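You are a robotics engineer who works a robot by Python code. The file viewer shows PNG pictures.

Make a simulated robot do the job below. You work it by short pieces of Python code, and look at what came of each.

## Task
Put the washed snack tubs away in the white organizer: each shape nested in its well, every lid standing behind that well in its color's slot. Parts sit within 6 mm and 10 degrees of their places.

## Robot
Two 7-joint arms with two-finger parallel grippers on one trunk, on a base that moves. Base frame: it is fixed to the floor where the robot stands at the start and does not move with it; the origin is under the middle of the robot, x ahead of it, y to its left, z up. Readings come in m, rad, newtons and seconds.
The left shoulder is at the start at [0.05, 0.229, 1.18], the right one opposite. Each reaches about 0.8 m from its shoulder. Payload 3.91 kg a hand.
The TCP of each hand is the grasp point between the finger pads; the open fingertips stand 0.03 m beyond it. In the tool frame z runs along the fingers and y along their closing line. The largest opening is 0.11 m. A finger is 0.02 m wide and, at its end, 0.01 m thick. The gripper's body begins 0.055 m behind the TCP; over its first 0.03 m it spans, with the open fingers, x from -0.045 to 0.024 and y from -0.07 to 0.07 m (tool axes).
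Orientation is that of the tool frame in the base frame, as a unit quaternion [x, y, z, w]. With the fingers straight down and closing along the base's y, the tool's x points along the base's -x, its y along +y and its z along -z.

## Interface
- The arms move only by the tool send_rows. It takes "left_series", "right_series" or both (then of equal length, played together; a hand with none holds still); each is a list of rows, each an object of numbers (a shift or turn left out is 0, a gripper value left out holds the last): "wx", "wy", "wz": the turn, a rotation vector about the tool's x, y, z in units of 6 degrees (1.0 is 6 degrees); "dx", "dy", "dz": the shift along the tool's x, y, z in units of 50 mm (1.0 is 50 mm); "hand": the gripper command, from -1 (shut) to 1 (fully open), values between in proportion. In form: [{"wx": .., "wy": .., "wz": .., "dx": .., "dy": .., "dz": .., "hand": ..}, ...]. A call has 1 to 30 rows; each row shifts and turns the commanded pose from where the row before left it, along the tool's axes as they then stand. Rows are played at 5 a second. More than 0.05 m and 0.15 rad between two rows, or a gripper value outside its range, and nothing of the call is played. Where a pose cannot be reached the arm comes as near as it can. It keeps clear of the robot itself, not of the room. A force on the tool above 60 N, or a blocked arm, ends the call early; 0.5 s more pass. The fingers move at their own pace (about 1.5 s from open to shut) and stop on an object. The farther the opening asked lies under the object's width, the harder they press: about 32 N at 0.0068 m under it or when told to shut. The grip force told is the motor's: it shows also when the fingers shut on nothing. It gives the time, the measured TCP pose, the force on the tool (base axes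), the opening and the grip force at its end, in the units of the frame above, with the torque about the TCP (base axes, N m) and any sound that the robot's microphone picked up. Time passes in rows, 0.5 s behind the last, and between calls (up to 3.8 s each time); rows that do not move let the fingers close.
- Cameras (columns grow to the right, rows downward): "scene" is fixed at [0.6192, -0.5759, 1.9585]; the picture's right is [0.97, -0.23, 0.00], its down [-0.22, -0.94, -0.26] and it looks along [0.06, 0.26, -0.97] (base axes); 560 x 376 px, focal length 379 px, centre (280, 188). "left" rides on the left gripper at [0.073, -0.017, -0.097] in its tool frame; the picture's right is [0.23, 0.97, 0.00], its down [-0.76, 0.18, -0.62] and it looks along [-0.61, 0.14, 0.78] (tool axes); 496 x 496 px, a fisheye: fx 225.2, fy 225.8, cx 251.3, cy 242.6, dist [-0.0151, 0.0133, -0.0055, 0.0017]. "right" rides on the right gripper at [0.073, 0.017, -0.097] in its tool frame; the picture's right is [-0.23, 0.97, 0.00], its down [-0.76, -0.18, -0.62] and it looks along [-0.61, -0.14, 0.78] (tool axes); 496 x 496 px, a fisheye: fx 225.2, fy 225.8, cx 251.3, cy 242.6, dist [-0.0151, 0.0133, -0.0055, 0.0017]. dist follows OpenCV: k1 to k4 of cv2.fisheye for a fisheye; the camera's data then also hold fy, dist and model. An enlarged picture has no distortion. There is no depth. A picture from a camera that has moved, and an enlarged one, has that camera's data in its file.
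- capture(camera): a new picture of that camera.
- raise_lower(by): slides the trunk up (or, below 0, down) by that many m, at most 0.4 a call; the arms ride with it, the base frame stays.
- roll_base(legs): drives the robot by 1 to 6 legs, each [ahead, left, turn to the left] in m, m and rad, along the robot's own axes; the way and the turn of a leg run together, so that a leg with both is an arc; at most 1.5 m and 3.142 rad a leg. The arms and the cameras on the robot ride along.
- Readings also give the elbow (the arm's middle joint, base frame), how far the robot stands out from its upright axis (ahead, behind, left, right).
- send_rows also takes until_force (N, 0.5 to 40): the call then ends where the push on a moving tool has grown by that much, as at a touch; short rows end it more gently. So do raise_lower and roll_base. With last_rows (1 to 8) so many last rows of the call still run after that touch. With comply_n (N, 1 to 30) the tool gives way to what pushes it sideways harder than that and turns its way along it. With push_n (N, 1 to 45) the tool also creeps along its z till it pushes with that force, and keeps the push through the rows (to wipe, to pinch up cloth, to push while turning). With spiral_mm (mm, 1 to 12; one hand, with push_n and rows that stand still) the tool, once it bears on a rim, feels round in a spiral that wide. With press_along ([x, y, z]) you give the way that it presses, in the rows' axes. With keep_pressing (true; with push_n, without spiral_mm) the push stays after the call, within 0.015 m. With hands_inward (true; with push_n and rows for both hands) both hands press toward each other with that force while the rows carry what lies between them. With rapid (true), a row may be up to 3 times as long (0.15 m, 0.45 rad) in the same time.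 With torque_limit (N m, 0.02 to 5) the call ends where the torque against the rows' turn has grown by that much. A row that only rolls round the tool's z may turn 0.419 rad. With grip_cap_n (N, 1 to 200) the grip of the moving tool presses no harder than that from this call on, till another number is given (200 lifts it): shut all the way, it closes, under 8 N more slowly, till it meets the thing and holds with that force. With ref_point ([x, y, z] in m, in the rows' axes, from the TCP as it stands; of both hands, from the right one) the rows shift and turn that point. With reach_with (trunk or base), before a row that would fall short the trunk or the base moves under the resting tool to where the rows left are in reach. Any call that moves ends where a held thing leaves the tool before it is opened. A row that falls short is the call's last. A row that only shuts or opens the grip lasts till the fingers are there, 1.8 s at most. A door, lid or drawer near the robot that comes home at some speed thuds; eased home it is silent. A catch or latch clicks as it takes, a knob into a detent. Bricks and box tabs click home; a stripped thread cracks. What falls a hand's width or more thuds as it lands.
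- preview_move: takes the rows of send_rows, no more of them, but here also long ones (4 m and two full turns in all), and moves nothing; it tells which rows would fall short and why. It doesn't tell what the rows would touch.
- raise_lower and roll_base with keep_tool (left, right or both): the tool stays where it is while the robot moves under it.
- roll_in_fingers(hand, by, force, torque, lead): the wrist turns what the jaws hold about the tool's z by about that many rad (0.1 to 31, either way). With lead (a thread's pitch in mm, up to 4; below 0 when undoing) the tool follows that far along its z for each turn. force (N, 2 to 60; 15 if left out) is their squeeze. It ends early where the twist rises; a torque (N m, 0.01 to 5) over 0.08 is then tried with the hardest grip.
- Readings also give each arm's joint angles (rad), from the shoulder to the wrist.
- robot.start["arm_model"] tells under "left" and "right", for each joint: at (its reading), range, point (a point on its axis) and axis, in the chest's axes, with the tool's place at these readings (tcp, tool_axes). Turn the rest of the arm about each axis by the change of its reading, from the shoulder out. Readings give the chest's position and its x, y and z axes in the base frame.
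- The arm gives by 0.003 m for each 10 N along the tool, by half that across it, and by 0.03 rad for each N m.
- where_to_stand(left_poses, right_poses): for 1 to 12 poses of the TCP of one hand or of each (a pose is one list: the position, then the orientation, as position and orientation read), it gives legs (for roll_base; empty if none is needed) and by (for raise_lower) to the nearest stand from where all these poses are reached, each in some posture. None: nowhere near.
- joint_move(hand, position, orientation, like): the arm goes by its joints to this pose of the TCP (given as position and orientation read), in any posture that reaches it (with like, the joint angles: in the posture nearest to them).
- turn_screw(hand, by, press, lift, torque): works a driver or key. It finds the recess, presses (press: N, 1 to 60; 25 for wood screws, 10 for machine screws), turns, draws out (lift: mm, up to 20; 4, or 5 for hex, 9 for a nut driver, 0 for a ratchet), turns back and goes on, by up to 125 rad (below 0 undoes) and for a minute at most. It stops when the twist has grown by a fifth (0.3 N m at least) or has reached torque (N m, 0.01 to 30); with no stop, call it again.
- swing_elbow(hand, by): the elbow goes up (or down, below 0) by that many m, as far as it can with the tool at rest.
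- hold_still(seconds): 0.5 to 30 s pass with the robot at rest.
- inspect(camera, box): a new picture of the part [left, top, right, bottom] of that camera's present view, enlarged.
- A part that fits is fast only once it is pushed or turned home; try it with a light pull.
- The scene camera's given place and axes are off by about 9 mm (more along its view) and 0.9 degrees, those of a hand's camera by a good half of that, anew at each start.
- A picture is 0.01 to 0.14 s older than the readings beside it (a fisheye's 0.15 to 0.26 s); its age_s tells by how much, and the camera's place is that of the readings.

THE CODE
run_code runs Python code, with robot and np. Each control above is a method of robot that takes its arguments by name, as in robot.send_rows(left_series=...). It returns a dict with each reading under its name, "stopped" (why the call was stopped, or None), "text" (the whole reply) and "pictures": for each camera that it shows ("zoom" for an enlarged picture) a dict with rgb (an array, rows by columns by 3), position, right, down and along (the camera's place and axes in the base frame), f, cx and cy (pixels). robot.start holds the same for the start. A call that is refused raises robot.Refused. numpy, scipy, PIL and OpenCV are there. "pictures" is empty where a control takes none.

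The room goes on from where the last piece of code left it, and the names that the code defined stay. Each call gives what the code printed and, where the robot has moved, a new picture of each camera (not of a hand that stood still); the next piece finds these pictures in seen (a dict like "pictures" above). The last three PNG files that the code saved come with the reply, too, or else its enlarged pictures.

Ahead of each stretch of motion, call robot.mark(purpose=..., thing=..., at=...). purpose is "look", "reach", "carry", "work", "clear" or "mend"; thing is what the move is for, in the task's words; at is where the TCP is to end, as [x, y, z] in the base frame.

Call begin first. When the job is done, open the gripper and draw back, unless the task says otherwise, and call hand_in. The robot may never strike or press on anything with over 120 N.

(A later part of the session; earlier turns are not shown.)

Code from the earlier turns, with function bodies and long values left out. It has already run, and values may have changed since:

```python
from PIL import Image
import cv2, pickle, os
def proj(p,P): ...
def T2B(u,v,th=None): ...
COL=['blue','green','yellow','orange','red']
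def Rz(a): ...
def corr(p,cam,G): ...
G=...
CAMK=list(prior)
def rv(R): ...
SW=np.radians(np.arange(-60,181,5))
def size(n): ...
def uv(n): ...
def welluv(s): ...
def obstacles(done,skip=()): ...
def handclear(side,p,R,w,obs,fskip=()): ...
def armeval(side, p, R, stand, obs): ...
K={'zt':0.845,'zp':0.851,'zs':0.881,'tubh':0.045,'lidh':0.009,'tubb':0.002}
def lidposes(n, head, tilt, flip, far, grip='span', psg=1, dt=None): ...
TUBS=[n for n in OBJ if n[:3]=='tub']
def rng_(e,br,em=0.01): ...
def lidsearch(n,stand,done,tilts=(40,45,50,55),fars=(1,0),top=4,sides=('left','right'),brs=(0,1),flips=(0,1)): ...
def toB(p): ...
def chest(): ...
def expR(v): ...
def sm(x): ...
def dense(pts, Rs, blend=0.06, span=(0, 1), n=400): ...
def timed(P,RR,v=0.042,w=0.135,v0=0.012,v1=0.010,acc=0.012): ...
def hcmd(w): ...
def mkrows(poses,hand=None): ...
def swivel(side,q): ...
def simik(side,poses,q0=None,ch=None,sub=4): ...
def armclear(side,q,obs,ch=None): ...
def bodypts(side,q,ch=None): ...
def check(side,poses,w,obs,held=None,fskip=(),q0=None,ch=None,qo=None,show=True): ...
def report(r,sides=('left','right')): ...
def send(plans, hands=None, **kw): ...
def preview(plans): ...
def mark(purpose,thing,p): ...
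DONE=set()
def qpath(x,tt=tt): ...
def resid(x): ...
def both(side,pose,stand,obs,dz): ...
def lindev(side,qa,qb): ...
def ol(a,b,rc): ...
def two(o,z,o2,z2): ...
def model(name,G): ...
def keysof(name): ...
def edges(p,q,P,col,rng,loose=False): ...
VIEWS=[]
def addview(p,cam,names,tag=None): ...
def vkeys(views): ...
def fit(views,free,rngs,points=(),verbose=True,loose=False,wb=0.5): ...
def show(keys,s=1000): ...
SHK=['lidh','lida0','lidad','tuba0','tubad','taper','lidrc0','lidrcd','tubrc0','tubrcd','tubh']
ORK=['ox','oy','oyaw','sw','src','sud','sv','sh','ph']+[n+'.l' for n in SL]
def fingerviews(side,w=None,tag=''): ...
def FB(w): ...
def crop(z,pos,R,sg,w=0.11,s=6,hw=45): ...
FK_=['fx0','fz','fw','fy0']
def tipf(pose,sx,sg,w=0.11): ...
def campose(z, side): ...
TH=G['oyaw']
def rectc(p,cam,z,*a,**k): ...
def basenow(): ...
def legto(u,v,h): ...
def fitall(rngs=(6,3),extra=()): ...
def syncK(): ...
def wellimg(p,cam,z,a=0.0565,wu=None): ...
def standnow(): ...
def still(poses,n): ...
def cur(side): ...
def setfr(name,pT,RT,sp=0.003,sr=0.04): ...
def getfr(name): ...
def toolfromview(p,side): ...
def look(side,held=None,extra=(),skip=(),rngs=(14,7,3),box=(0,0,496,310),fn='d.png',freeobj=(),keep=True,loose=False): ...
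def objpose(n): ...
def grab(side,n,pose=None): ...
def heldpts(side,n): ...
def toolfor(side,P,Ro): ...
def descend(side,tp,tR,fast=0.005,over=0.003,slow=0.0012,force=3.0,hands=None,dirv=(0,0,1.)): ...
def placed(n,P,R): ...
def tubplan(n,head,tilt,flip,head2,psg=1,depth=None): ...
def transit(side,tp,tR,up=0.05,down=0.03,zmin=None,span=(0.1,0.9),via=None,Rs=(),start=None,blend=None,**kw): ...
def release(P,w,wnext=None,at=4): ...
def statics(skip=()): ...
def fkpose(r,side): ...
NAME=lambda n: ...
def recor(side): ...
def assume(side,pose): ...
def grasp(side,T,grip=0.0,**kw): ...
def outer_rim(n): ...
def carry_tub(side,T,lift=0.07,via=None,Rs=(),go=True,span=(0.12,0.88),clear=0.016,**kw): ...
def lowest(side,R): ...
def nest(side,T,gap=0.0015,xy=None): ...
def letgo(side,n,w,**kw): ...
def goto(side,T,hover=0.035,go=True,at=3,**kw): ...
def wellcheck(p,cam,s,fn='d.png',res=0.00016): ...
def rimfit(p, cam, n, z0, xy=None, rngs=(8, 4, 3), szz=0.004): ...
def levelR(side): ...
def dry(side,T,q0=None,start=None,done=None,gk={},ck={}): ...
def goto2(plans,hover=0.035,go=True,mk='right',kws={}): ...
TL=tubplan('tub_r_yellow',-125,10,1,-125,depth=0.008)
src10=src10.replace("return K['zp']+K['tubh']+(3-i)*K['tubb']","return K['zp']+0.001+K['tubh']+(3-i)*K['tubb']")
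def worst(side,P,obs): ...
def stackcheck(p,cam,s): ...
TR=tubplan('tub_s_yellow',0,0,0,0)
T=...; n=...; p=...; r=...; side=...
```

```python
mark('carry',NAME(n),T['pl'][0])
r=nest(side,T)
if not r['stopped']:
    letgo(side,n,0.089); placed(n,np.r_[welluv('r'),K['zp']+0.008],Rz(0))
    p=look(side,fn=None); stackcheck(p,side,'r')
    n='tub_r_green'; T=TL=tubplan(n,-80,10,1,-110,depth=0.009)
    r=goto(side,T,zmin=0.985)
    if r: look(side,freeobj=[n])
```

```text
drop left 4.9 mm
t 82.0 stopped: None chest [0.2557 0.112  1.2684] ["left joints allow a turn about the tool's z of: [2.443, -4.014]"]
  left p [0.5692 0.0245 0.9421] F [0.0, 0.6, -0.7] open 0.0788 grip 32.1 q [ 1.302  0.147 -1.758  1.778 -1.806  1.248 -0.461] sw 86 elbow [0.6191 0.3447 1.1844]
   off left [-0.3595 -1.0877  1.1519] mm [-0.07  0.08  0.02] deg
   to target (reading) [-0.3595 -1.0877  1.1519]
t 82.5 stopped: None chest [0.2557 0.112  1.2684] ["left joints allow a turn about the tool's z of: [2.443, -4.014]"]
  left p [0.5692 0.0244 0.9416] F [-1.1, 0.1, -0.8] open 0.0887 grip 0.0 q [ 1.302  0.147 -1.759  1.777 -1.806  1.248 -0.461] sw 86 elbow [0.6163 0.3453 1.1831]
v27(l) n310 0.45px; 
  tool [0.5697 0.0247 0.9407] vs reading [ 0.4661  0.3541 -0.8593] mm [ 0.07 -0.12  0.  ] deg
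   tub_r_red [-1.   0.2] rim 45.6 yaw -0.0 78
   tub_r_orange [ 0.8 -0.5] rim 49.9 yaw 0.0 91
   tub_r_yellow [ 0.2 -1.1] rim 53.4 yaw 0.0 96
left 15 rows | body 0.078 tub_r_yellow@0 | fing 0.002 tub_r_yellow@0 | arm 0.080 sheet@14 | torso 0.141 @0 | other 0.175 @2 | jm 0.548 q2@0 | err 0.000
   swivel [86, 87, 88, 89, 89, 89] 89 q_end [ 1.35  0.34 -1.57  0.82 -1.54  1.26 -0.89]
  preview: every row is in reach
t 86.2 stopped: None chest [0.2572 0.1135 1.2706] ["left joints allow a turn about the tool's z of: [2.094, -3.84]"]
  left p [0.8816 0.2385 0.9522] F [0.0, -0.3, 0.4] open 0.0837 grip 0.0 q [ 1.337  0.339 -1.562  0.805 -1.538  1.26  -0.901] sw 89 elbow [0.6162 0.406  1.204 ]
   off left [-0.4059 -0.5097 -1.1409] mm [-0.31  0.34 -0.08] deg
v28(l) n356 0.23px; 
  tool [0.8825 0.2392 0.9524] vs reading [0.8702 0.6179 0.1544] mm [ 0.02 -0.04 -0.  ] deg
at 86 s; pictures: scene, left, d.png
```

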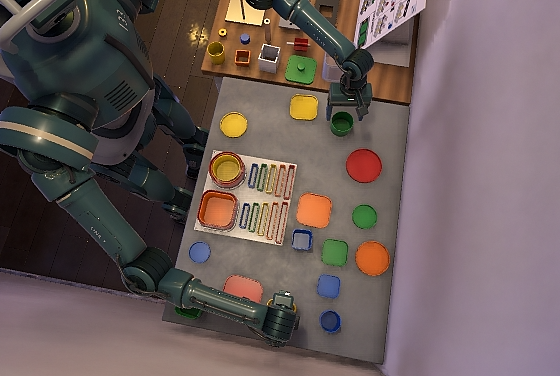

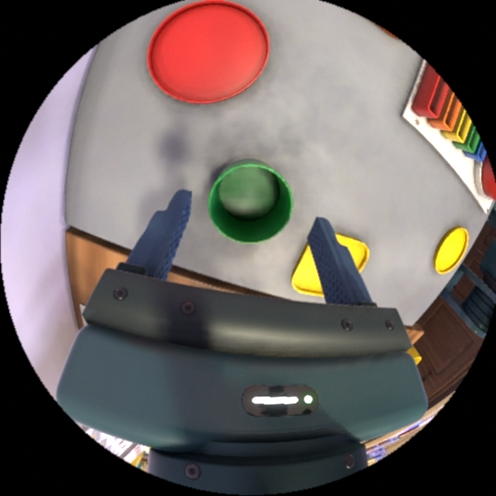

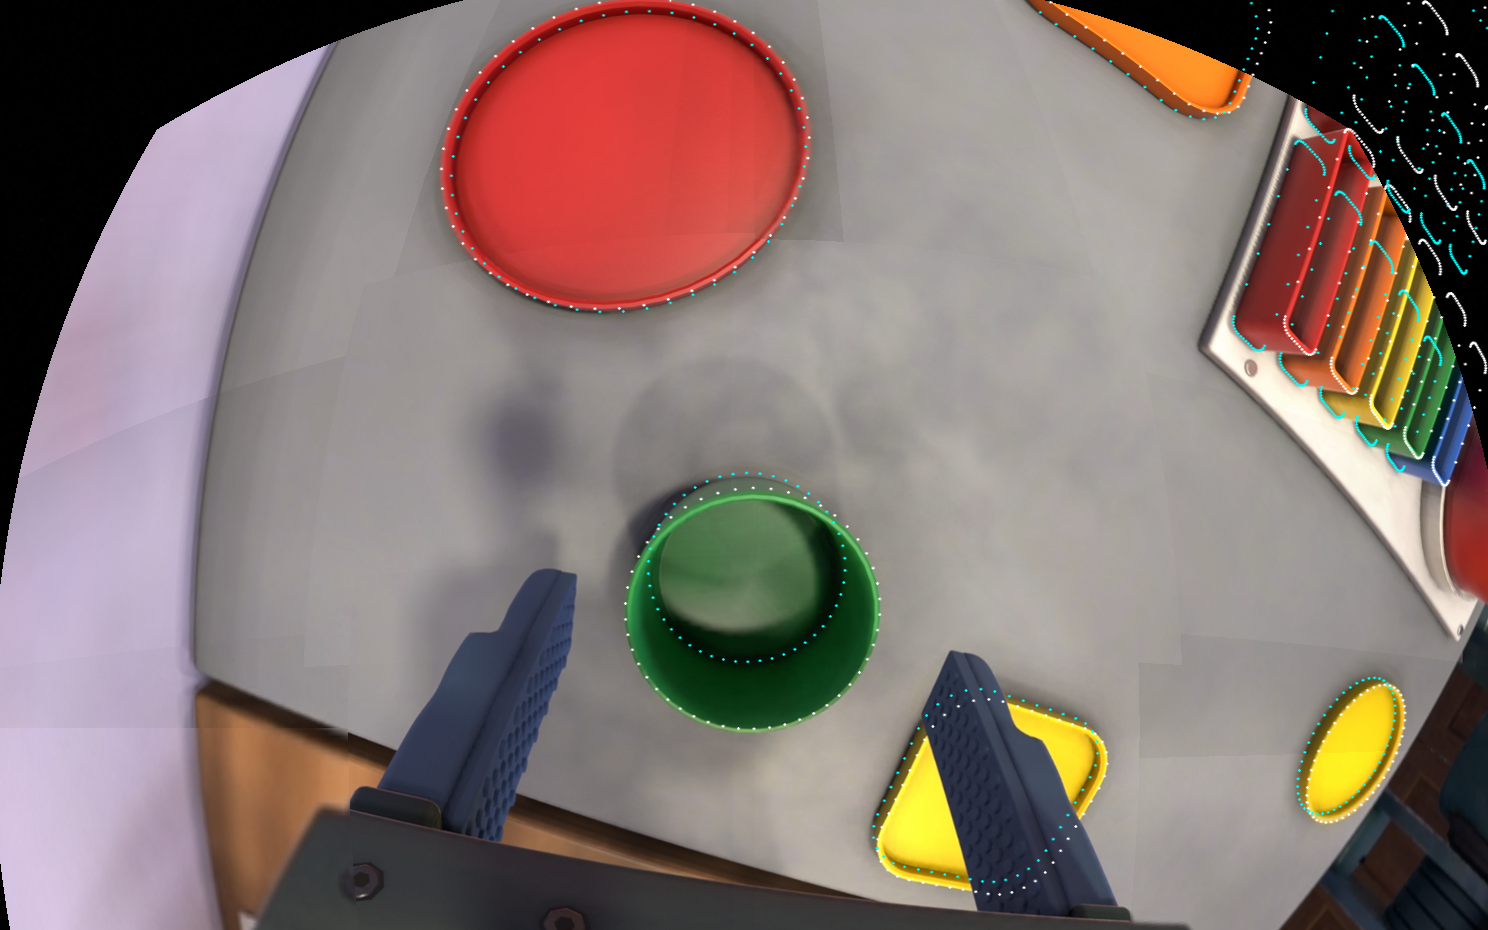

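```python
x,k=rimfit(VIEWS[-1][0],'left',n,K['zt']+0.045,xy=uv(n),szz=0.001); print(x,uv(n),k)
G[n+'.x'],G[n+'.y']=T2B(*x[:2])
r=grasp(side,T)
if r['left_opening']>0.06:
    r=carry_tub(side,T,lift=0.08)
    if r: p=look(side,held=n)
```

```text
[0.8832 0.2359 0.8954 0.001 ] [0.8833 0.2353] 96
t 88.6 stopped: None chest [0.2572 0.1135 1.2706] ["left joints allow a turn about the tool's z of: [1.92, -3.84]"]
  left p [0.882  0.2401 0.918 ] F [0.3, -0.2, -0.1] open 0.0662 grip 31.9 q [ 1.285  0.302 -1.573  0.735 -1.553  1.204 -0.934] sw 89 elbow [0.6143 0.3946 1.1837]
   off left [-0.5313  0.3081 -0.3409] mm [ 0.33 -0.13  0.13] deg
left 15 rows | body 0.086 sheet@0 | fing 0.036 table@0 | arm 0.079 sheet@2 | torso 0.146 @15 | other 0.169 @15 | jm 0.568 q2@15 | err 0.000
   held 0 8 25 51 76 77 80 69 57 52 47 28 28 27 24 17
   swivel [89, 88, 89, 88, 87, 86] 86 q_end [ 1.38  0.17 -1.68  1.87 -1.77  1.32 -0.14]
  preview: every row is in reach
t 92.3 stopped: None chest [0.2568 0.1116 1.2691] ["left joints allow a turn about the tool's z of: [2.793, -3.491]"]
  left p [0.5683 0.026  0.9938] F [-0.5, -0.1, 0.0] open 0.0662 grip 31.6 q [ 1.389  0.171 -1.686  1.876 -1.761  1.316 -0.136] sw 87 elbow [0.6202 0.3519 1.2106]
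   off left [-1.3681 -0.3662 -1.4737] mm [0.07 0.12 0.44] deg
v29(l) n457 0.44px; 
  tool [0.5698 0.0267 0.994 ] vs reading [1.5207 0.6789 0.2024] mm [ 0.02 -0.02 -0.21] deg
v29(l) n6 0.16px; 
  held: change [ 0.612  -0.9776 -1.0078] mm [0.08 0.18 0.  ] deg; sd [ 1.5  1.5  2.1 35.4 36.5] 
  at [0.5684 0.022  0.9257] normal [ 0.0038 -0.0044  1.    ] xaxis [ 0.868  -0.4966 -0.0055]
at 92 s; pictures: scene, left, d.png
```

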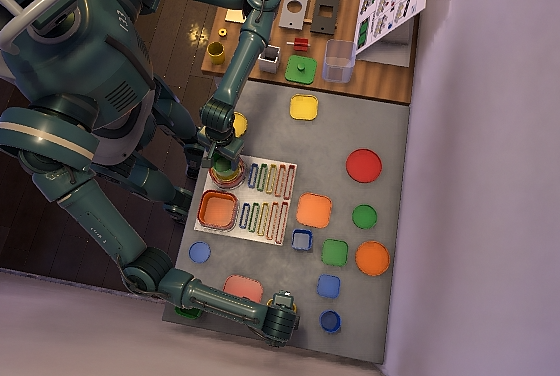

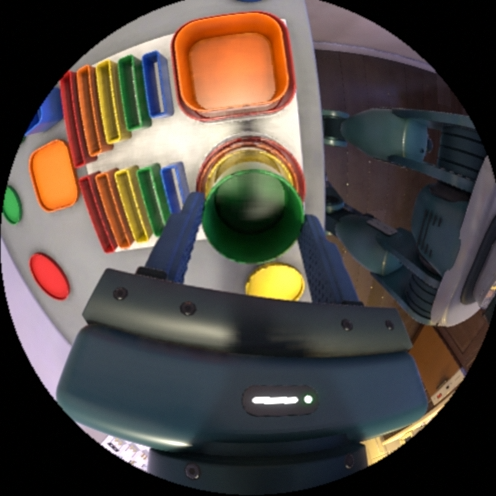

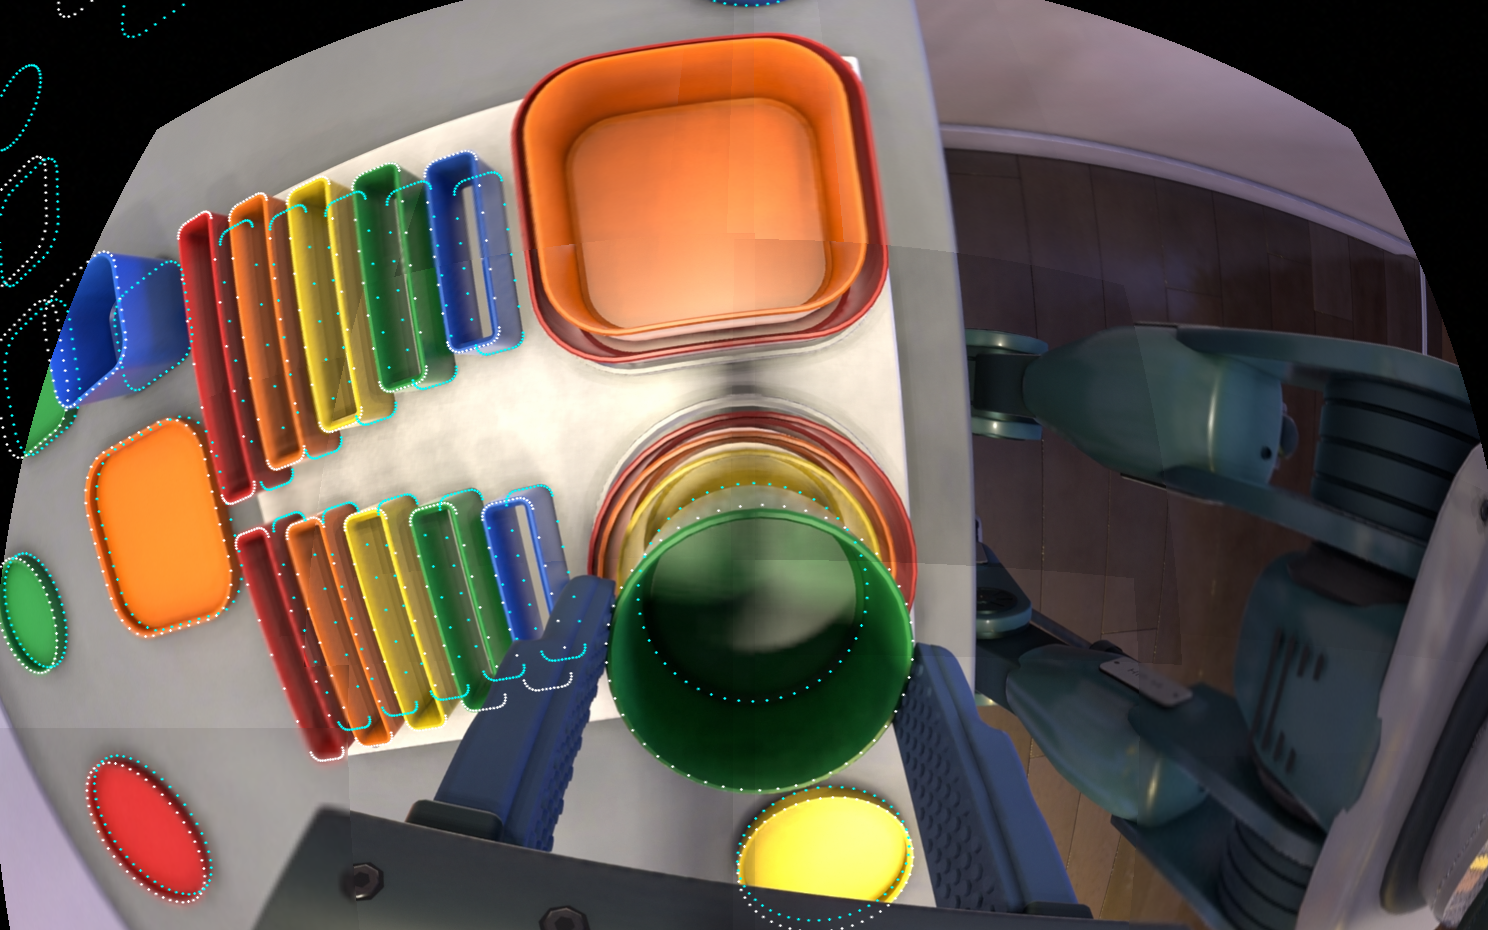

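```python
mark('carry',NAME(n),T['pl'][0])
r=nest(side,T)
if not r['stopped']:
    letgo(side,n,0.077); placed(n,np.r_[welluv('r'),K['zp']+0.012],Rz(0))
    p=look(side,fn=None); stackcheck(p,side,'r')
LSEQ=['lid_r_blue','lid_s_blue','lid_s_green','lid_r_green','lid_r_red','lid_r_orange','lid_s_red','lid_s_orange','lid_r_yellow','lid_s_yellow']
for stand in [standnow()]:
  done=set(TUBS)
  for m in LSEQ:
        print(m)
        for sd,br in (('left',1),('left',0),('right',0)):
          for fl,tl in ((0,(42,45)),(1,(45,50,55))):
            for o in lidsearch(m,stand,done,top=2,sides=(sd,),brs=(br,),flips=(fl,),tilts=tl): print('   ',*o)
        done.add(m)
```

```text
drop left 6.6 mm
t 95.1 stopped: None chest [0.2568 0.1116 1.2691] ["left joints allow a turn about the tool's z of: [2.793, -3.665]"]
  left p [0.5702 0.0265 0.9446] F [0.1, 0.4, 0.1] open 0.0662 grip 32.3 q [ 1.307  0.162 -1.761  1.819 -1.854  1.244 -0.168] sw 86 elbow [0.6165 0.3514 1.1864]
   off left [ 0.6838 -1.2513 -0.3091] mm [ 0.3   0.1  -0.22] deg
   to target (reading) [ 0.6838 -1.2513 -0.3091]
t 95.7 stopped: None chest [0.2568 0.1116 1.2691] ["left joints allow a turn about the tool's z of: [2.793, -3.665]"]
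  left p [0.5701 0.0265 0.9446] F [-0.6, 0.9, 0.4] open 0.0772 grip 0.0 q [ 1.307  0.162 -1.761  1.819 -1.854  1.244 -0.168] sw 86 elbow [0.6165 0.3514 1.1864]
v30(l) n300 0.49px; 
  tool [0.5702 0.0277 0.9447] vs reading [0.0628 1.253  0.1095] mm [-0.05  0.09 -0.04] deg
   tub_r_red [-0.7  0.4] rim 45.8 yaw -0.0 75
   tub_r_orange [ 1.2 -0.4] rim 50.3 yaw -0.0 78
   tub_r_yellow [ 0.5 -1. ] rim 53.6 yaw 0.0 95
   tub_r_green [0.5 0.9] rim 56.6 yaw -0.1 87
lid_r_blue
    35.0 right 45 flip 0 1 far 0 br 0 (20, 95) (80, 135) 130 47 0.04 0.033
    34.9 right 45 flip 0 1 far -15 br 0 (15, 90) (80, 135) 132 47 0.022 0.033
    52.7 right 45 flip 1 1 near 60 br 0 (15, 90) (0, 120) 109 123 0.036 0.014
    52.7 right 50 flip 1 1 near 60 br 0 (15, 90) (0, 120) 106 123 0.029 0.021
lid_s_blue
    25.0 right 45 flip 0 1 far 0 br 0 (-60, 135) (90, 135) 59 56 0.025 0.034
    20.0 right 42 flip 0 1 far 0 br 0 (-60, 135) (95, 135) 57 50 0.033 0.029
    46.5 right 50 flip 1 1 near 0 br 0 (55, 135) (-5, 115) 61 130 0.029 0.022
    46.5 right 55 flip 1 1 near 0 br 0 (50, 135) (0, 120) 62 129 0.021 0.029
lid_s_green
    46.6 right 50 flip 1 1 near 1 br 0 (30, 135) (0, 120) 66 126 0.029 0.015
    46.6 right 55 flip 1 1 near 1 br 0 (30, 135) (0, 120) 67 125 0.021 0.025
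lid_r_green
    50.0 right 55 flip 1 1 far 0 br 0 (-15, 135) (65, 135) 25 52 0.018 0.054
    46.5 right 55 flip 1 1 near 0 br 0 (-15, 135) (0, 125) 25 118 0.018 0.022
lid_r_red
    18.1 left 45 flip 0 1 near -15 br 1 (40, 135) (85, 115) 33 76 0.026 0.008
    18.1 left 45 flip 0 1 near 15 br 1 (80, 135) (85, 115) 36 76 0.026 0.008
    39.7 left 55 flip 1 1 near -30 br 1 (-25, 135) (65, 120) 24 74 0.023 0.03
    37.7 left 55 flip 1 -1 near -60 br 1 (-40, 135) (70, 140) 32 95 0.023 0.03
    52.7 left 42 flip 0 -1 near -60 br 0 (-40, 115) (35, 135) 27 97 0.034 0.008
    52.7 left 45 flip 0 -1 near -60 br 0 (-40, 110) (0, 135) 29 97 0.026 0.008
    52.7 left 45 flip 1 -1 near -60 br 0 (-40, 110) (0, 135) 29 97 0.038 0.007
    52.7 left 50 flip 1 -1 near -60 br 0 (-45, 105) (0, 135) 31 97 0.03 0.02
lid_r_orange
lid_s_red
    56.0 right 42 flip 0 1 near -96 br 0 (-35, 135) (25, 120) 70 115 0.009 0.01
    37.1 right 45 flip 0 1 near -6 br 0 (0, 80) (25, 120) 112 114 0.026 0.012
    56.0 right 45 flip 1 1 near -96 br 0 (-35, 135) (-5, 120) 69 114 0.038 0.012
    56.0 right 50 flip 1 1 near -96 br 0 (-35, 135) (-10, 120) 66 113 0.03 0.026
lid_s_orange
lid_r_yellow
    25.0 left 45 flip 0 1 near -180 br 1 (60, 130) (90, 125) 84 94 0.025 0.007
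    24.9 left 45 flip 0 1 near -165 br 1 (50, 130) (90, 125) 89 94 0.025 0.007
    45.0 left 55 flip 1 1 near -180 br 1 (65, 130) (70, 135) 73 94 0.021 0.018
    44.9 left 55 flip 1 1 near -165 br 1 (55, 130) (70, 135) 78 94 0.021 0.018
    59.9 left 45 flip 0 1 near -165 br 0 (50, 130) (5, 125) 89 94 0.025 0.007
    59.4 left 45 flip 0 1 near -150 br 0 (45, 130) (5, 125) 94 94 0.025 0.007
    59.9 left 55 flip 1 1 near -165 br 0 (55, 130) (5, 135) 78 94 0.021 0.018
    59.4 left 55 flip 1 1 near -150 br 0 (45, 125) (5, 135) 85 94 0.021 0.018
    60.0 right 45 flip 0 1 near -180 br 0 (45, 120) (0, 125) 53 115 0.025 0.007
    59.9 right 45 flip 0 1 near 165 br 0 (30, 125) (0, 125) 63 115 0.025 0.007
    59.9 right 55 flip 1 1 near 165 br 0 (35, 120) (0, 130) 50 114 0.019 0.018
    30.0 right 55 flip 1 1 near -180 br 0 (55, 85) (0, 130) 34 114 0.021 0.018
lid_s_yellow
    55.9 right 42 flip 0 1 near 95 br 0 (30, 115) (10, 120) 34 123 0.029 0.009
    55.9 right 45 flip 0 1 near 95 br 0 (25, 110) (10, 120) 33 123 0.018 0.014
at 96 s; pictures: scene, left, 648_zoom.png, 649_zoom.png, 650_zoom.png
```

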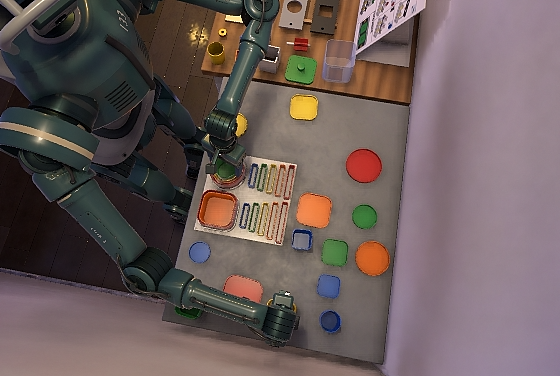

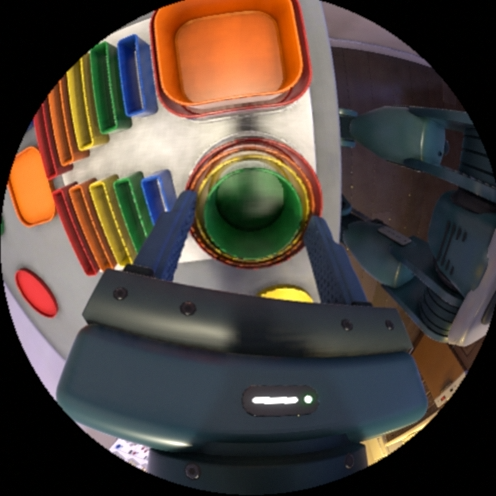

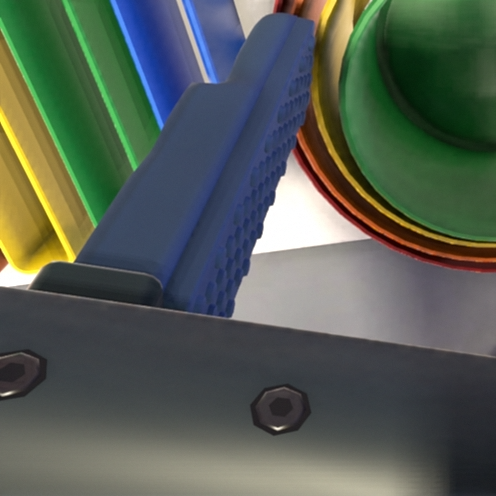

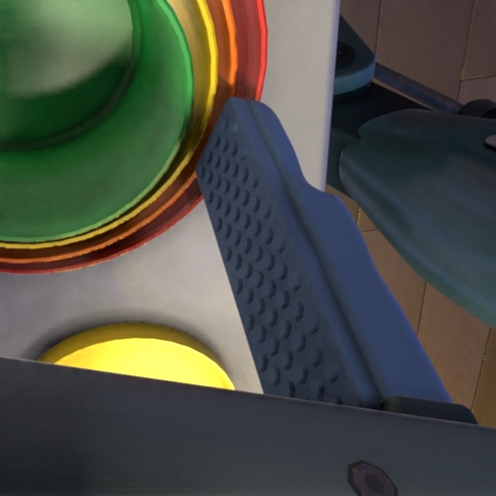

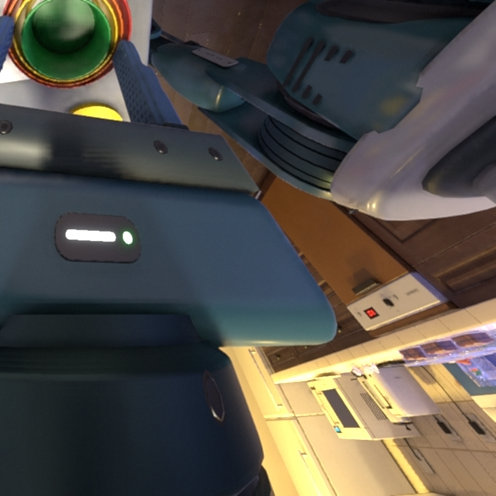

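```python
K['tubb']=0.0037
def lidsearch(n,stand,done,tilts=(40,45,50,55),fars=(1,0),top=4,sides=('left','right'),brs=(0,1),flips=(0,1)):
    k,s,c=n.split('_'); obs=obstacles(done,[n]); out=[]
    heads=np.radians(np.arange(-180,180,15)) if s=='r' else G[n+'.yaw']-TH+np.radians([0,90,-90,180])
    for side in sides:
      for tilt in tilts:
        for flip in flips:
          for psg in ((1,-1) if c=='red' else (1,)):
            grip='pinch' if c=='red' else 'span'
            for far in fars:
                _,pl,w=lidposes(n,0,np.radians(tilt),flip,far,grip,psg)
                pl=(pl[0]+[0,0,{'lid_r_blue':0.011,'lid_r_green':0.005,'lid_s_blue':0.003}.get(n,0.001)],pl[1])
                h2=handclear(side,*pl,w-0.008,obs)
                if h2[0]<0.008 or h2[2]<-0.001: continue
                e2=both(side,pl,stand,obs,0.04)
                if e2 is None: continue
                for head in heads:
                    pk,_,w=lidposes(n,head,np.radians(tilt),flip,far,grip,psg)
                    e1=armeval(side,*pk,stand,obs)
                    if e1 is None: continue
                    h1=handclear(side,*pk,w,obs,('table',))
                    if h1[0]<0.007 or h1[2]<0.002: continue
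                    for br in brs:
                        r1,r2=rng_(e1,br),rng_(e2,br)
                        if r1 is None or r2 is None: continue
                        lo,hi=(20,80) if side=='right' else (50,110)
                        wd=min(min(r1[1],hi)-max(r1[0],lo),min(r2[1],hi)-max(r2[0],lo))
                        ang=np.degrees(np.linalg.norm(rv(pk[1].T@pl[1]))); q4=np.degrees(e1['q'][0,0,3])
                        out.append((round(min(wd,50)-(ang-90)*0.15-max(0,40-q4),1),side,tilt,'flip',flip,psg,'far' if far else 'near',int(round(np.degrees(head))),'br',br,r1,r2,round(q4),round(np.degrees(e2['q'][0,0,3])),round(h1[0],3),round(h2[0],3)))
    out.sort(key=lambda x:-x[0]); return out[:top]
for stand in [(0.2565,0.112,np.radians(-3.3),1.20),(0.2565,0.112,np.radians(8),1.27),(0.2565,0.112,np.radians(8),1.23),(0.2565,0.112,np.radians(16),1.27)]:
  done=set(TUBS); print(stand)
  for m in LSEQ:
        o=lidsearch(m,stand,done,top=2,sides=('right',),brs=(0,),flips=(1,),tilts=(50,55))+lidsearch(m,stand,done,top=1,sides=('right',),brs=(0,),flips=(0,),tilts=(45,))+lidsearch(m,stand,done,top=1,sides=('left',),brs=(1,),flips=(0,1),tilts=(45,50,55))
        print(' ',m)
        for x in o: print('     ',*x)
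        done.add(m)
```

```text
r 0 (-15, 135) (0, 135) 35 127 0.024 0.014
      -27.0 right 45 flip 0 1 far 0 br 0 (-25, 135) (105, 135) 38 45 0.016 0.033
  lid_r_red
      41.2 right 50 flip 1 1 near 45 br 0 (0, 125) (-5, 130) 40 117 0.03 0.021
      41.2 right 55 flip 1 1 near 45 br 0 (-5, 115) (-10, 130) 43 115 0.023 0.03
      42.7 left 55 flip 1 -1 near -60 br 1 (-30, 135) (60, 145) 50 102 0.023 0.03
  lid_r_orange
      -0.0 right 55 flip 1 1 near 0 br 0 (50, 140) (-5, 135) 23 116 0.021 0.025
  lid_s_red
      17.1 right 50 flip 1 1 near -6 br 0 (45, 75) (-20, 70) 122 120 0.03 0.027
      17.1 right 55 flip 1 1 near -6 br 0 (45, 75) (-20, 75) 122 118 0.023 0.039
      32.1 right 45 flip 0 1 near -6 br 0 (-5, 70) (25, 70) 122 122 0.026 0.012
  lid_s_orange
  lid_r_yellow
      34.9 right 55 flip 1 1 near 165 br 0 (45, 115) (0, 135) 64 121 0.019 0.019
      15.0 right 55 flip 1 1 near -180 br 0 (65, 120) (0, 135) 52 121 0.021 0.019
      44.9 left 55 flip 1 1 near -165 br 1 (65, 130) (65, 140) 89 100 0.021 0.019
  lid_s_yellow
      22.1 right 55 flip 1 1 near 5 br 0 (40, 75) (-5, 120) 69 128 0.021 0.028
      17.1 right 50 flip 1 1 near 5 br 0 (45, 75) (-5, 120) 69 130 0.029 0.014
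      35.9 right 45 flip 0 1 near 95 br 0 (40, 115) (15, 120) 50 131 0.018 0.015
(0.2565, 0.112, np.float64(0.13962634015954636), 1.27)
  lid_r_blue
      42.7 right 50 flip 1 1 near 60 br 0 (25, 95) (-5, 115) 108 130 0.029 0.023
      42.7 right 55 flip 1 1 near 60 br 0 (25, 100) (-5, 120) 104 130 0.021 0.03
      0.0 right 45 flip 0 1 far 0 br 0 (45, 75) (80, 135) 132 66 0.04 0.033
  lid_s_blue
      -0.0 right 55 flip 1 1 far 0 br 0 (50, 135) (80, 130) 74 84 0.021 0.057
      -5.0 right 50 flip 1 1 far 0 br 0 (55, 135) (85, 130) 73 78 0.029 0.047
      -10.0 right 45 flip 0 1 far 0 br 0 (-60, 135) (90, 130) 72 72 0.025 0.034
  lid_s_green
      36.6 right 55 flip 1 1 near 1 br 0 (30, 135) (0, 110) 79 133 0.021 0.026
      -0.0 right 55 flip 1 1 far 1 br 0 (30, 135) (80, 130) 79 76 0.021 0.066
  lid_r_green
      39.7 right 50 flip 1 1 near 30 br 0 (-60, 115) (-5, 120) 43 126 0.028 0.014
      39.7 right 55 flip 1 1 near 30 br 0 (-60, 105) (-5, 120) 44 126 0.021 0.023
      -5.0 right 45 flip 0 1 far 0 br 0 (-45, 135) (85, 135) 48 55 0.016 0.033
  lid_r_red
      42.7 right 50 flip 1 1 near 60 br 0 (-40, 105) (-5, 120) 41 119 0.03 0.021
      42.7 right 55 flip 1 1 near 60 br 0 (-45, 95) (-5, 120) 41 118 0.023 0.03
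  lid_r_orange
      29.4 right 55 flip 1 1 near -15 br 0 (-35, 140) (0, 125) 31 118 0.021 0.025
      25.7 right 55 flip 1 1 near 0 br 0 (35, 140) (0, 125) 34 118 0.021 0.025
      20.2 right 45 flip 0 1 near 0 br 0 (-60, 140) (0, 120) 24 119 0.025 0.009
  lid_s_red
      46.0 right 50 flip 1 1 near -96 br 0 (-40, 135) (-5, 75) 79 121 0.03 0.027
      27.1 right 55 flip 1 -1 near -6 br 0 (-60, 60) (-5, 120) 103 120 0.007 0.035
      32.1 right 45 flip 0 1 near -6 br 0 (10, 85) (30, 75) 117 122 0.026 0.012
  lid_s_orange
  lid_r_yellow
      44.9 right 55 flip 1 1 near 165 br 0 (35, 120) (0, 125) 66 122 0.019 0.019
      30.0 right 55 flip 1 1 near -180 br 0 (50, 125) (0, 125) 56 122 0.021 0.019
      39.9 left 55 flip 1 1 near -165 br 1 (60, 130) (70, 110) 64 84 0.021 0.019
  lid_s_yellow
      37.1 right 50 flip 1 1 near 5 br 0 (5, 115) (0, 115) 69 130 0.029 0.014
      37.1 right 55 flip 1 1 near 5 br 0 (10, 110) (0, 115) 69 129 0.021 0.028
      45.9 right 45 flip 0 1 near 95 br 0 (-10, 115) (15, 115) 57 130 0.018 0.015
(0.2565, 0.112, np.float64(0.13962634015954636), 1.23)
  lid_r_blue
      5.0 right 55 flip 1 1 far 0 br 0 (55, 70) (75, 135) 135 83 0.035 0.057
      4.9 right 55 flip 1 1 far 15 br 0 (50, 75) (75, 135) 130 83 0.03 0.057
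      -5.1 right 45 flip 0 1 far 15 br 0 (40, 70) (85, 135) 135 71 0.051 0.033
  lid_s_blue
      -5.0 right 55 flip 1 1 far 0 br 0 (50, 130) (85, 125) 81 88 0.021 0.057
      -10.0 right 50 flip 1 1 far 0 br 0 (50, 130) (90, 130) 80 83 0.029 0.047
      -15.0 right 45 flip 0 1 far 0 br 0 (0, 130) (95, 130) 78 77 0.025 0.034
  lid_s_green
      -5.0 right 55 flip 1 1 far 1 br 0 (30, 130) (85, 130) 86 81 0.021 0.066
      -10.0 right 50 flip 1 1 far 1 br 0 (30, 130) (90, 130) 85 75 0.029 0.059
  lid_r_green
      39.9 right 55 flip 1 1 near 45 br 0 (-60, 100) (0, 125) 39 131 0.021 0.023
      39.7 right 50 flip 1 1 near -30 br 0 (-30, 135) (0, 120) 41 132 0.029 0.014
      -5.0 right 45 flip 0 1 far 0 br 0 (-40, 135) (85, 135) 56 62 0.016 0.033
  lid_r_red
      42.7 right 50 flip 1 1 near 60 br 0 (-30, 110) (-5, 120) 51 124 0.03 0.021
      42.7 right 55 flip 1 1 near 60 br 0 (-35, 105) (-5, 120) 52 122 0.023 0.03
      24.8 left 55 flip 1 -1 near -30 br 1 (30, 130) (60, 135) 25 89 0.023 0.03
  lid_r_orange
      38.1 right 50 flip 1 1 near -15 br 0 (-15, 140) (0, 125) 41 124 0.029 0.011
      38.1 right 55 flip 1 1 near -15 br 0 (-20, 140) (-5, 125) 44 123 0.021 0.025
      34.8 right 45 flip 0 1 near 0 br 0 (-60, 140) (0, 125) 38 125 0.025 0.009
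  lid_s_red
      22.1 right 55 flip 1 -1 near -6 br 0 (-30, 55) (-5, 120) 109 124 0.007 0.035
      12.1 right 50 flip 1 1 near -6 br 0 (55, 85) (-10, 75) 123 126 0.03 0.027
      37.1 right 45 flip 0 1 near -6 br 0 (5, 85) (25, 75) 123 127 0.026 0.012
  lid_s_orange
      28.9 right 50 flip 1 1 near -92 br 0 (-15, 135) (0, 110) 23 131 0.012 0.02
      39.7 right 45 flip 0 1 near -92 br 0 (-15, 135) (15, 110) 34 132 0.011 0.017
  lid_r_yellow
      25.0 right 55 flip 1 1 near -180 br 0 (55, 125) (0, 125) 64 127 0.021 0.019
      9.9 right 55 flip 1 1 near 165 br 0 (70, 120) (0, 125) 74 127 0.019 0.019
      44.9 left 55 flip 1 1 near -165 br 1 (60, 130) (65, 115) 72 88 0.021 0.019
  lid_s_yellow
      37.1 right 55 flip 1 1 near 5 br 0 (10, 115) (0, 110) 76 134 0.021 0.028
(0.2565, 0.112, np.float64(0.2792526803190927), 1.27)
  lid_r_blue
      9.9 right 50 flip 1 1 far 15 br 0 (60, 75) (70, 130) 124 82 0.034 0.047
      9.9 right 55 flip 1 1 far 15 br 0 (65, 80) (70, 130) 121 87 0.03 0.057
      5.0 right 45 flip 0 1 far 0 br 0 (65, 75) (75, 130) 131 76 0.04 0.033
  lid_s_blue
      -0.0 right 55 flip 1 1 far 0 br 0 (55, 135) (80, 125) 80 91 0.021 0.057
      -5.0 right 50 flip 1 1 far 0 br 0 (55, 135) (85, 125) 80 86 0.029 0.047
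      -10.0 right 45 flip 0 1 far 0 br 0 (-60, 135) (90, 125) 79 81 0.025 0.034
  lid_s_green
      -0.0 right 55 flip 1 1 far 1 br 0 (30, 135) (80, 125) 86 85 0.021 0.066
      -5.0 right 50 flip 1 1 far 1 br 0 (35, 130) (85, 125) 86 79 0.029 0.059
  lid_r_green
      41.2 right 50 flip 1 1 near 45 br 0 (-60, 105) (-5, 115) 43 131 0.029 0.014
      41.2 right 55 flip 1 1 near 45 br 0 (-60, 95) (-5, 115) 43 131 0.021 0.023
      0.0 right 45 flip 0 1 far 0 br 0 (-50, 135) (80, 135) 61 68 0.016 0.033
  lid_r_red
      44.1 right 50 flip 1 1 near 75 br 0 (-60, 105) (0, 115) 44 125 0.03 0.021
      44.1 right 55 flip 1 1 near 75 br 0 (-60, 95) (0, 115) 42 124 0.023 0.03
      -25.0 right 45 flip 0 -1 far 0 br 0 (-30, 135) (105, 135) 60 37 0.026 0.073
  lid_r_orange
      39.1 right 55 flip 1 1 near -30 br 0 (-20, 140) (0, 120) 39 124 0.021 0.025
      38.1 right 50 flip 1 1 near -15 br 0 (-10, 140) (0, 120) 47 125 0.029 0.011
      38.1 right 45 flip 0 1 near -15 br 0 (-60, 140) (-5, 120) 43 125 0.019 0.009
  lid_s_red
      37.1 right 55 flip 1 -1 near -6 br 0 (-60, 75) (0, 115) 103 126 0.007 0.035
      11.0 right 50 flip 1 1 near -96 br 0 (65, 130) (0, 85) 86 126 0.03 0.027
      37.1 right 45 flip 0 1 near -6 br 0 (20, 100) (30, 85) 119 127 0.026 0.012
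  lid_s_orange
      41.7 right 50 flip 1 1 near -92 br 0 (-35, 135) (5, 110) 36 131 0.012 0.02
      30.7 right 55 flip 1 1 near -92 br 0 (-50, 135) (0, 110) 25 130 0.012 0.034
      20.7 right 45 flip 0 1 near -92 br 0 (55, 135) (20, 110) 44 131 0.011 0.017
  lid_r_yellow
      49.9 right 55 flip 1 1 near 165 br 0 (30, 120) (0, 120) 76 128 0.019 0.019
      35.0 right 55 flip 1 1 near -180 br 0 (45, 125) (0, 120) 67 128 0.021 0.019
      15.0 left 55 flip 1 1 near -180 br 1 (80, 125) (65, 80) 43 77 0.021 0.019
  lid_s_yellow
at 96 s; pictures: none, as the robot has not moved
```

```python
Gs=dict(G)
fitall((4,3)); syncK()
show(SHK+['zt']);show(ORK);show(CAMK+FK_)
print(' '.join('%s:%s'%(v[0]['view'],(np.array([G[k] for k in vkeys([v])])[[0,2,4]]*1000).round(1)) for v in VIEWS[16:]))
def VV(t): return [v for v in VIEWS if v[0]['view']==t][0]
def unroll(v,n,ang,w=0.012,res=0.00005):
    # vertical cut through the rim at azimuth ang, drawn as image crop with guide lines
    p,cam,_=v; q=corr(p,cam,G); a,rc=size(n); c=uv(n); e=np.array([np.cos(ang),np.sin(ang)])
    P=toB(np.r_[c+e*a,K['zt']+0.005]); x,y=proj(q,P)[0]; hw=45; s=8
    im=cv2.getRectSubPix(p['rgb'],(2*hw,2*hw),(float(x),float(y))); im=cv2.resize(im,None,fx=s,fy=s,interpolation=cv2.INTER_CUBIC)
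    for (r_,z_,col) in [(a,0.009,(255,255,255)),(a,0,(0,255,255)),(a-0.002,0.009,(0,0,255)),(a-0.002,0.002,(0,255,0))]:
        t=ang+np.linspace(-0.25,0.25,25); Q=np.c_[c+r_*np.c_[np.cos(t),np.sin(t)],np.full(25,K['zt']+z_)]@Rz(TH).T
        for X,Y in (proj(q,Q)-[x,y]+hw)*s: cv2.circle(im,(int(X),int(Y)),2,col,-1)
    return im
ims=[]
for t,n_ in (('v14','lid_r_red'),('v11','lid_r_yellow'),('v21','lid_r_orange'),('v12','lid_r_blue')):
    v=VV(t); o=Rz(-TH)@v[0]['position']; d=uv(n_)-o[:2]; ang=np.arctan2(d[1],d[0]); print(t,np.degrees(np.arctan2(np.linalg.norm(d),o[2]-0.86)))
    if t in ('v14','v12'): ims+=[unroll(v,n_,ang),unroll(v,n_,ang+np.pi)]
Image.fromarray(np.vstack([np.hstack(ims[:2]),np.hstack(ims[2:])])).save('d.png')
```

```text
v0(s) n1748 0.49px; v1(l) n726 0.35px; v2(r) n224 0.25px; v3(r) n817 0.46px; v4(l) n237 0.72px; v5(r) n1069 0.26px; v6(l) n280 0.36px; v7(r) n907 0.25px; v8(l) n808 0.29px; v9(r) n974 0.24px; v10(l) n995 0.31px; v11(l) n234 0.44px; v12(l) n392 0.28px; v13(l) n295 0.28px; v14(l) n606 0.24px; v15(l) n459 0.24px; v16(l) n266 0.27px; v17(l) n638 0.37px; v18(l) n424 0.24px; v19(l) n415 0.20px; v20(l) n312 0.20px; v21(r) n868 0.26px; v22(r) n497 0.34px; v23(r) n312 0.40px; v24(r) n420 0.32px; v25(l) n318 0.19px; v26(l) n493 0.30px; v27(l) n314 0.28px; v28(l) n350 0.22px; v29(l) n453 0.21px; v30(l) n291 0.28px; 
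lidh=8.51(0.07) lida0=30.69(0.04) lidad=6.04(0.01) tuba0=27.71(0.05) tubad=6.03(0.02) taper=1.71(0.05) lidrc0=15.83(0.26) lidrcd=3.34(0.09) tubrc0=12.54(0.30) tubrcd=3.33(0.12) tubh=44.54(0.08) zt=851.69(0.70)
ox=580.60(0.31) oy=-286.71(0.26) oyaw=-398.95(0.77) sw=9.25(0.05) src=4.50(0.14) sud=27.49(0.03) sv=62.02(0.05) sh=34.36(0.09) ph=6.97(0.10) slot_r_blue.l=35.46(0.08) slot_r_green.l=39.66(0.17) slot_r_yellow.l=44.17(0.08) slot_r_orange.l=47.87(0.08) slot_r_red.l=51.15(0.10) slot_s_blue.l=35.93(0.07) slot_s_green.l=41.78(0.10) slot_s_yellow.l=48.13(0.09) slot_s_orange.l=54.16(0.09) slot_s_red.l=60.10(0.10)
scene.t0=1.02(1.14) scene.r0=-0.71(0.87) scene.t1=-3.59(1.06) scene.r1=-11.62(0.95) scene.t2=-3.08(0.95) scene.r2=-12.61(0.70) left.t0=-1.81(0.24) left.r0=2.01(0.53) left.t1=-2.19(0.41) left.r1=-0.61(0.53) left.t2=-4.55(0.64) left.r2=3.56(0.72) right.t0=-2.42(0.28) right.r0=-2.97(0.80) right.t1=0.28(0.52) right.r1=3.46(0.87) right.t2=-2.70(0.61) right.r2=-9.65(0.80) fx0=-1.05(0.45) fz=29.66(0.68) fw=9.55(0.21) fy0=0.32(0.26)
v16:[-0.3 -0.1  0.5] v17:[-0.4  0.3 -0.3] v18:[ 0.6 -0.2  0.3] v19:[-1.8  0.1  1. ] v20:[ 0.5 -0.6  0.4] v21:[ 0.9 -0.4 -0. ] v22:[-0.9 -0.8  0.2] v23:[-0.1 -0.2 -2.1] v24:[0.4 1.1 0. ] v25:[ 0.5 -0.6  0.4] v26:[ 0.   0.8 -0.2] v27:[-0.3 -0.  -1.4] v28:[-0.2  0.5  0.3] v29:[-0.1 -0.2  1. ] v30:[0.5 0.3 0.8]
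v14 30.169704201583645
v11 30.423932583888778
v21 65.06440082320907
v12 43.20604004669434
at 96 s; pictures: d.png
```

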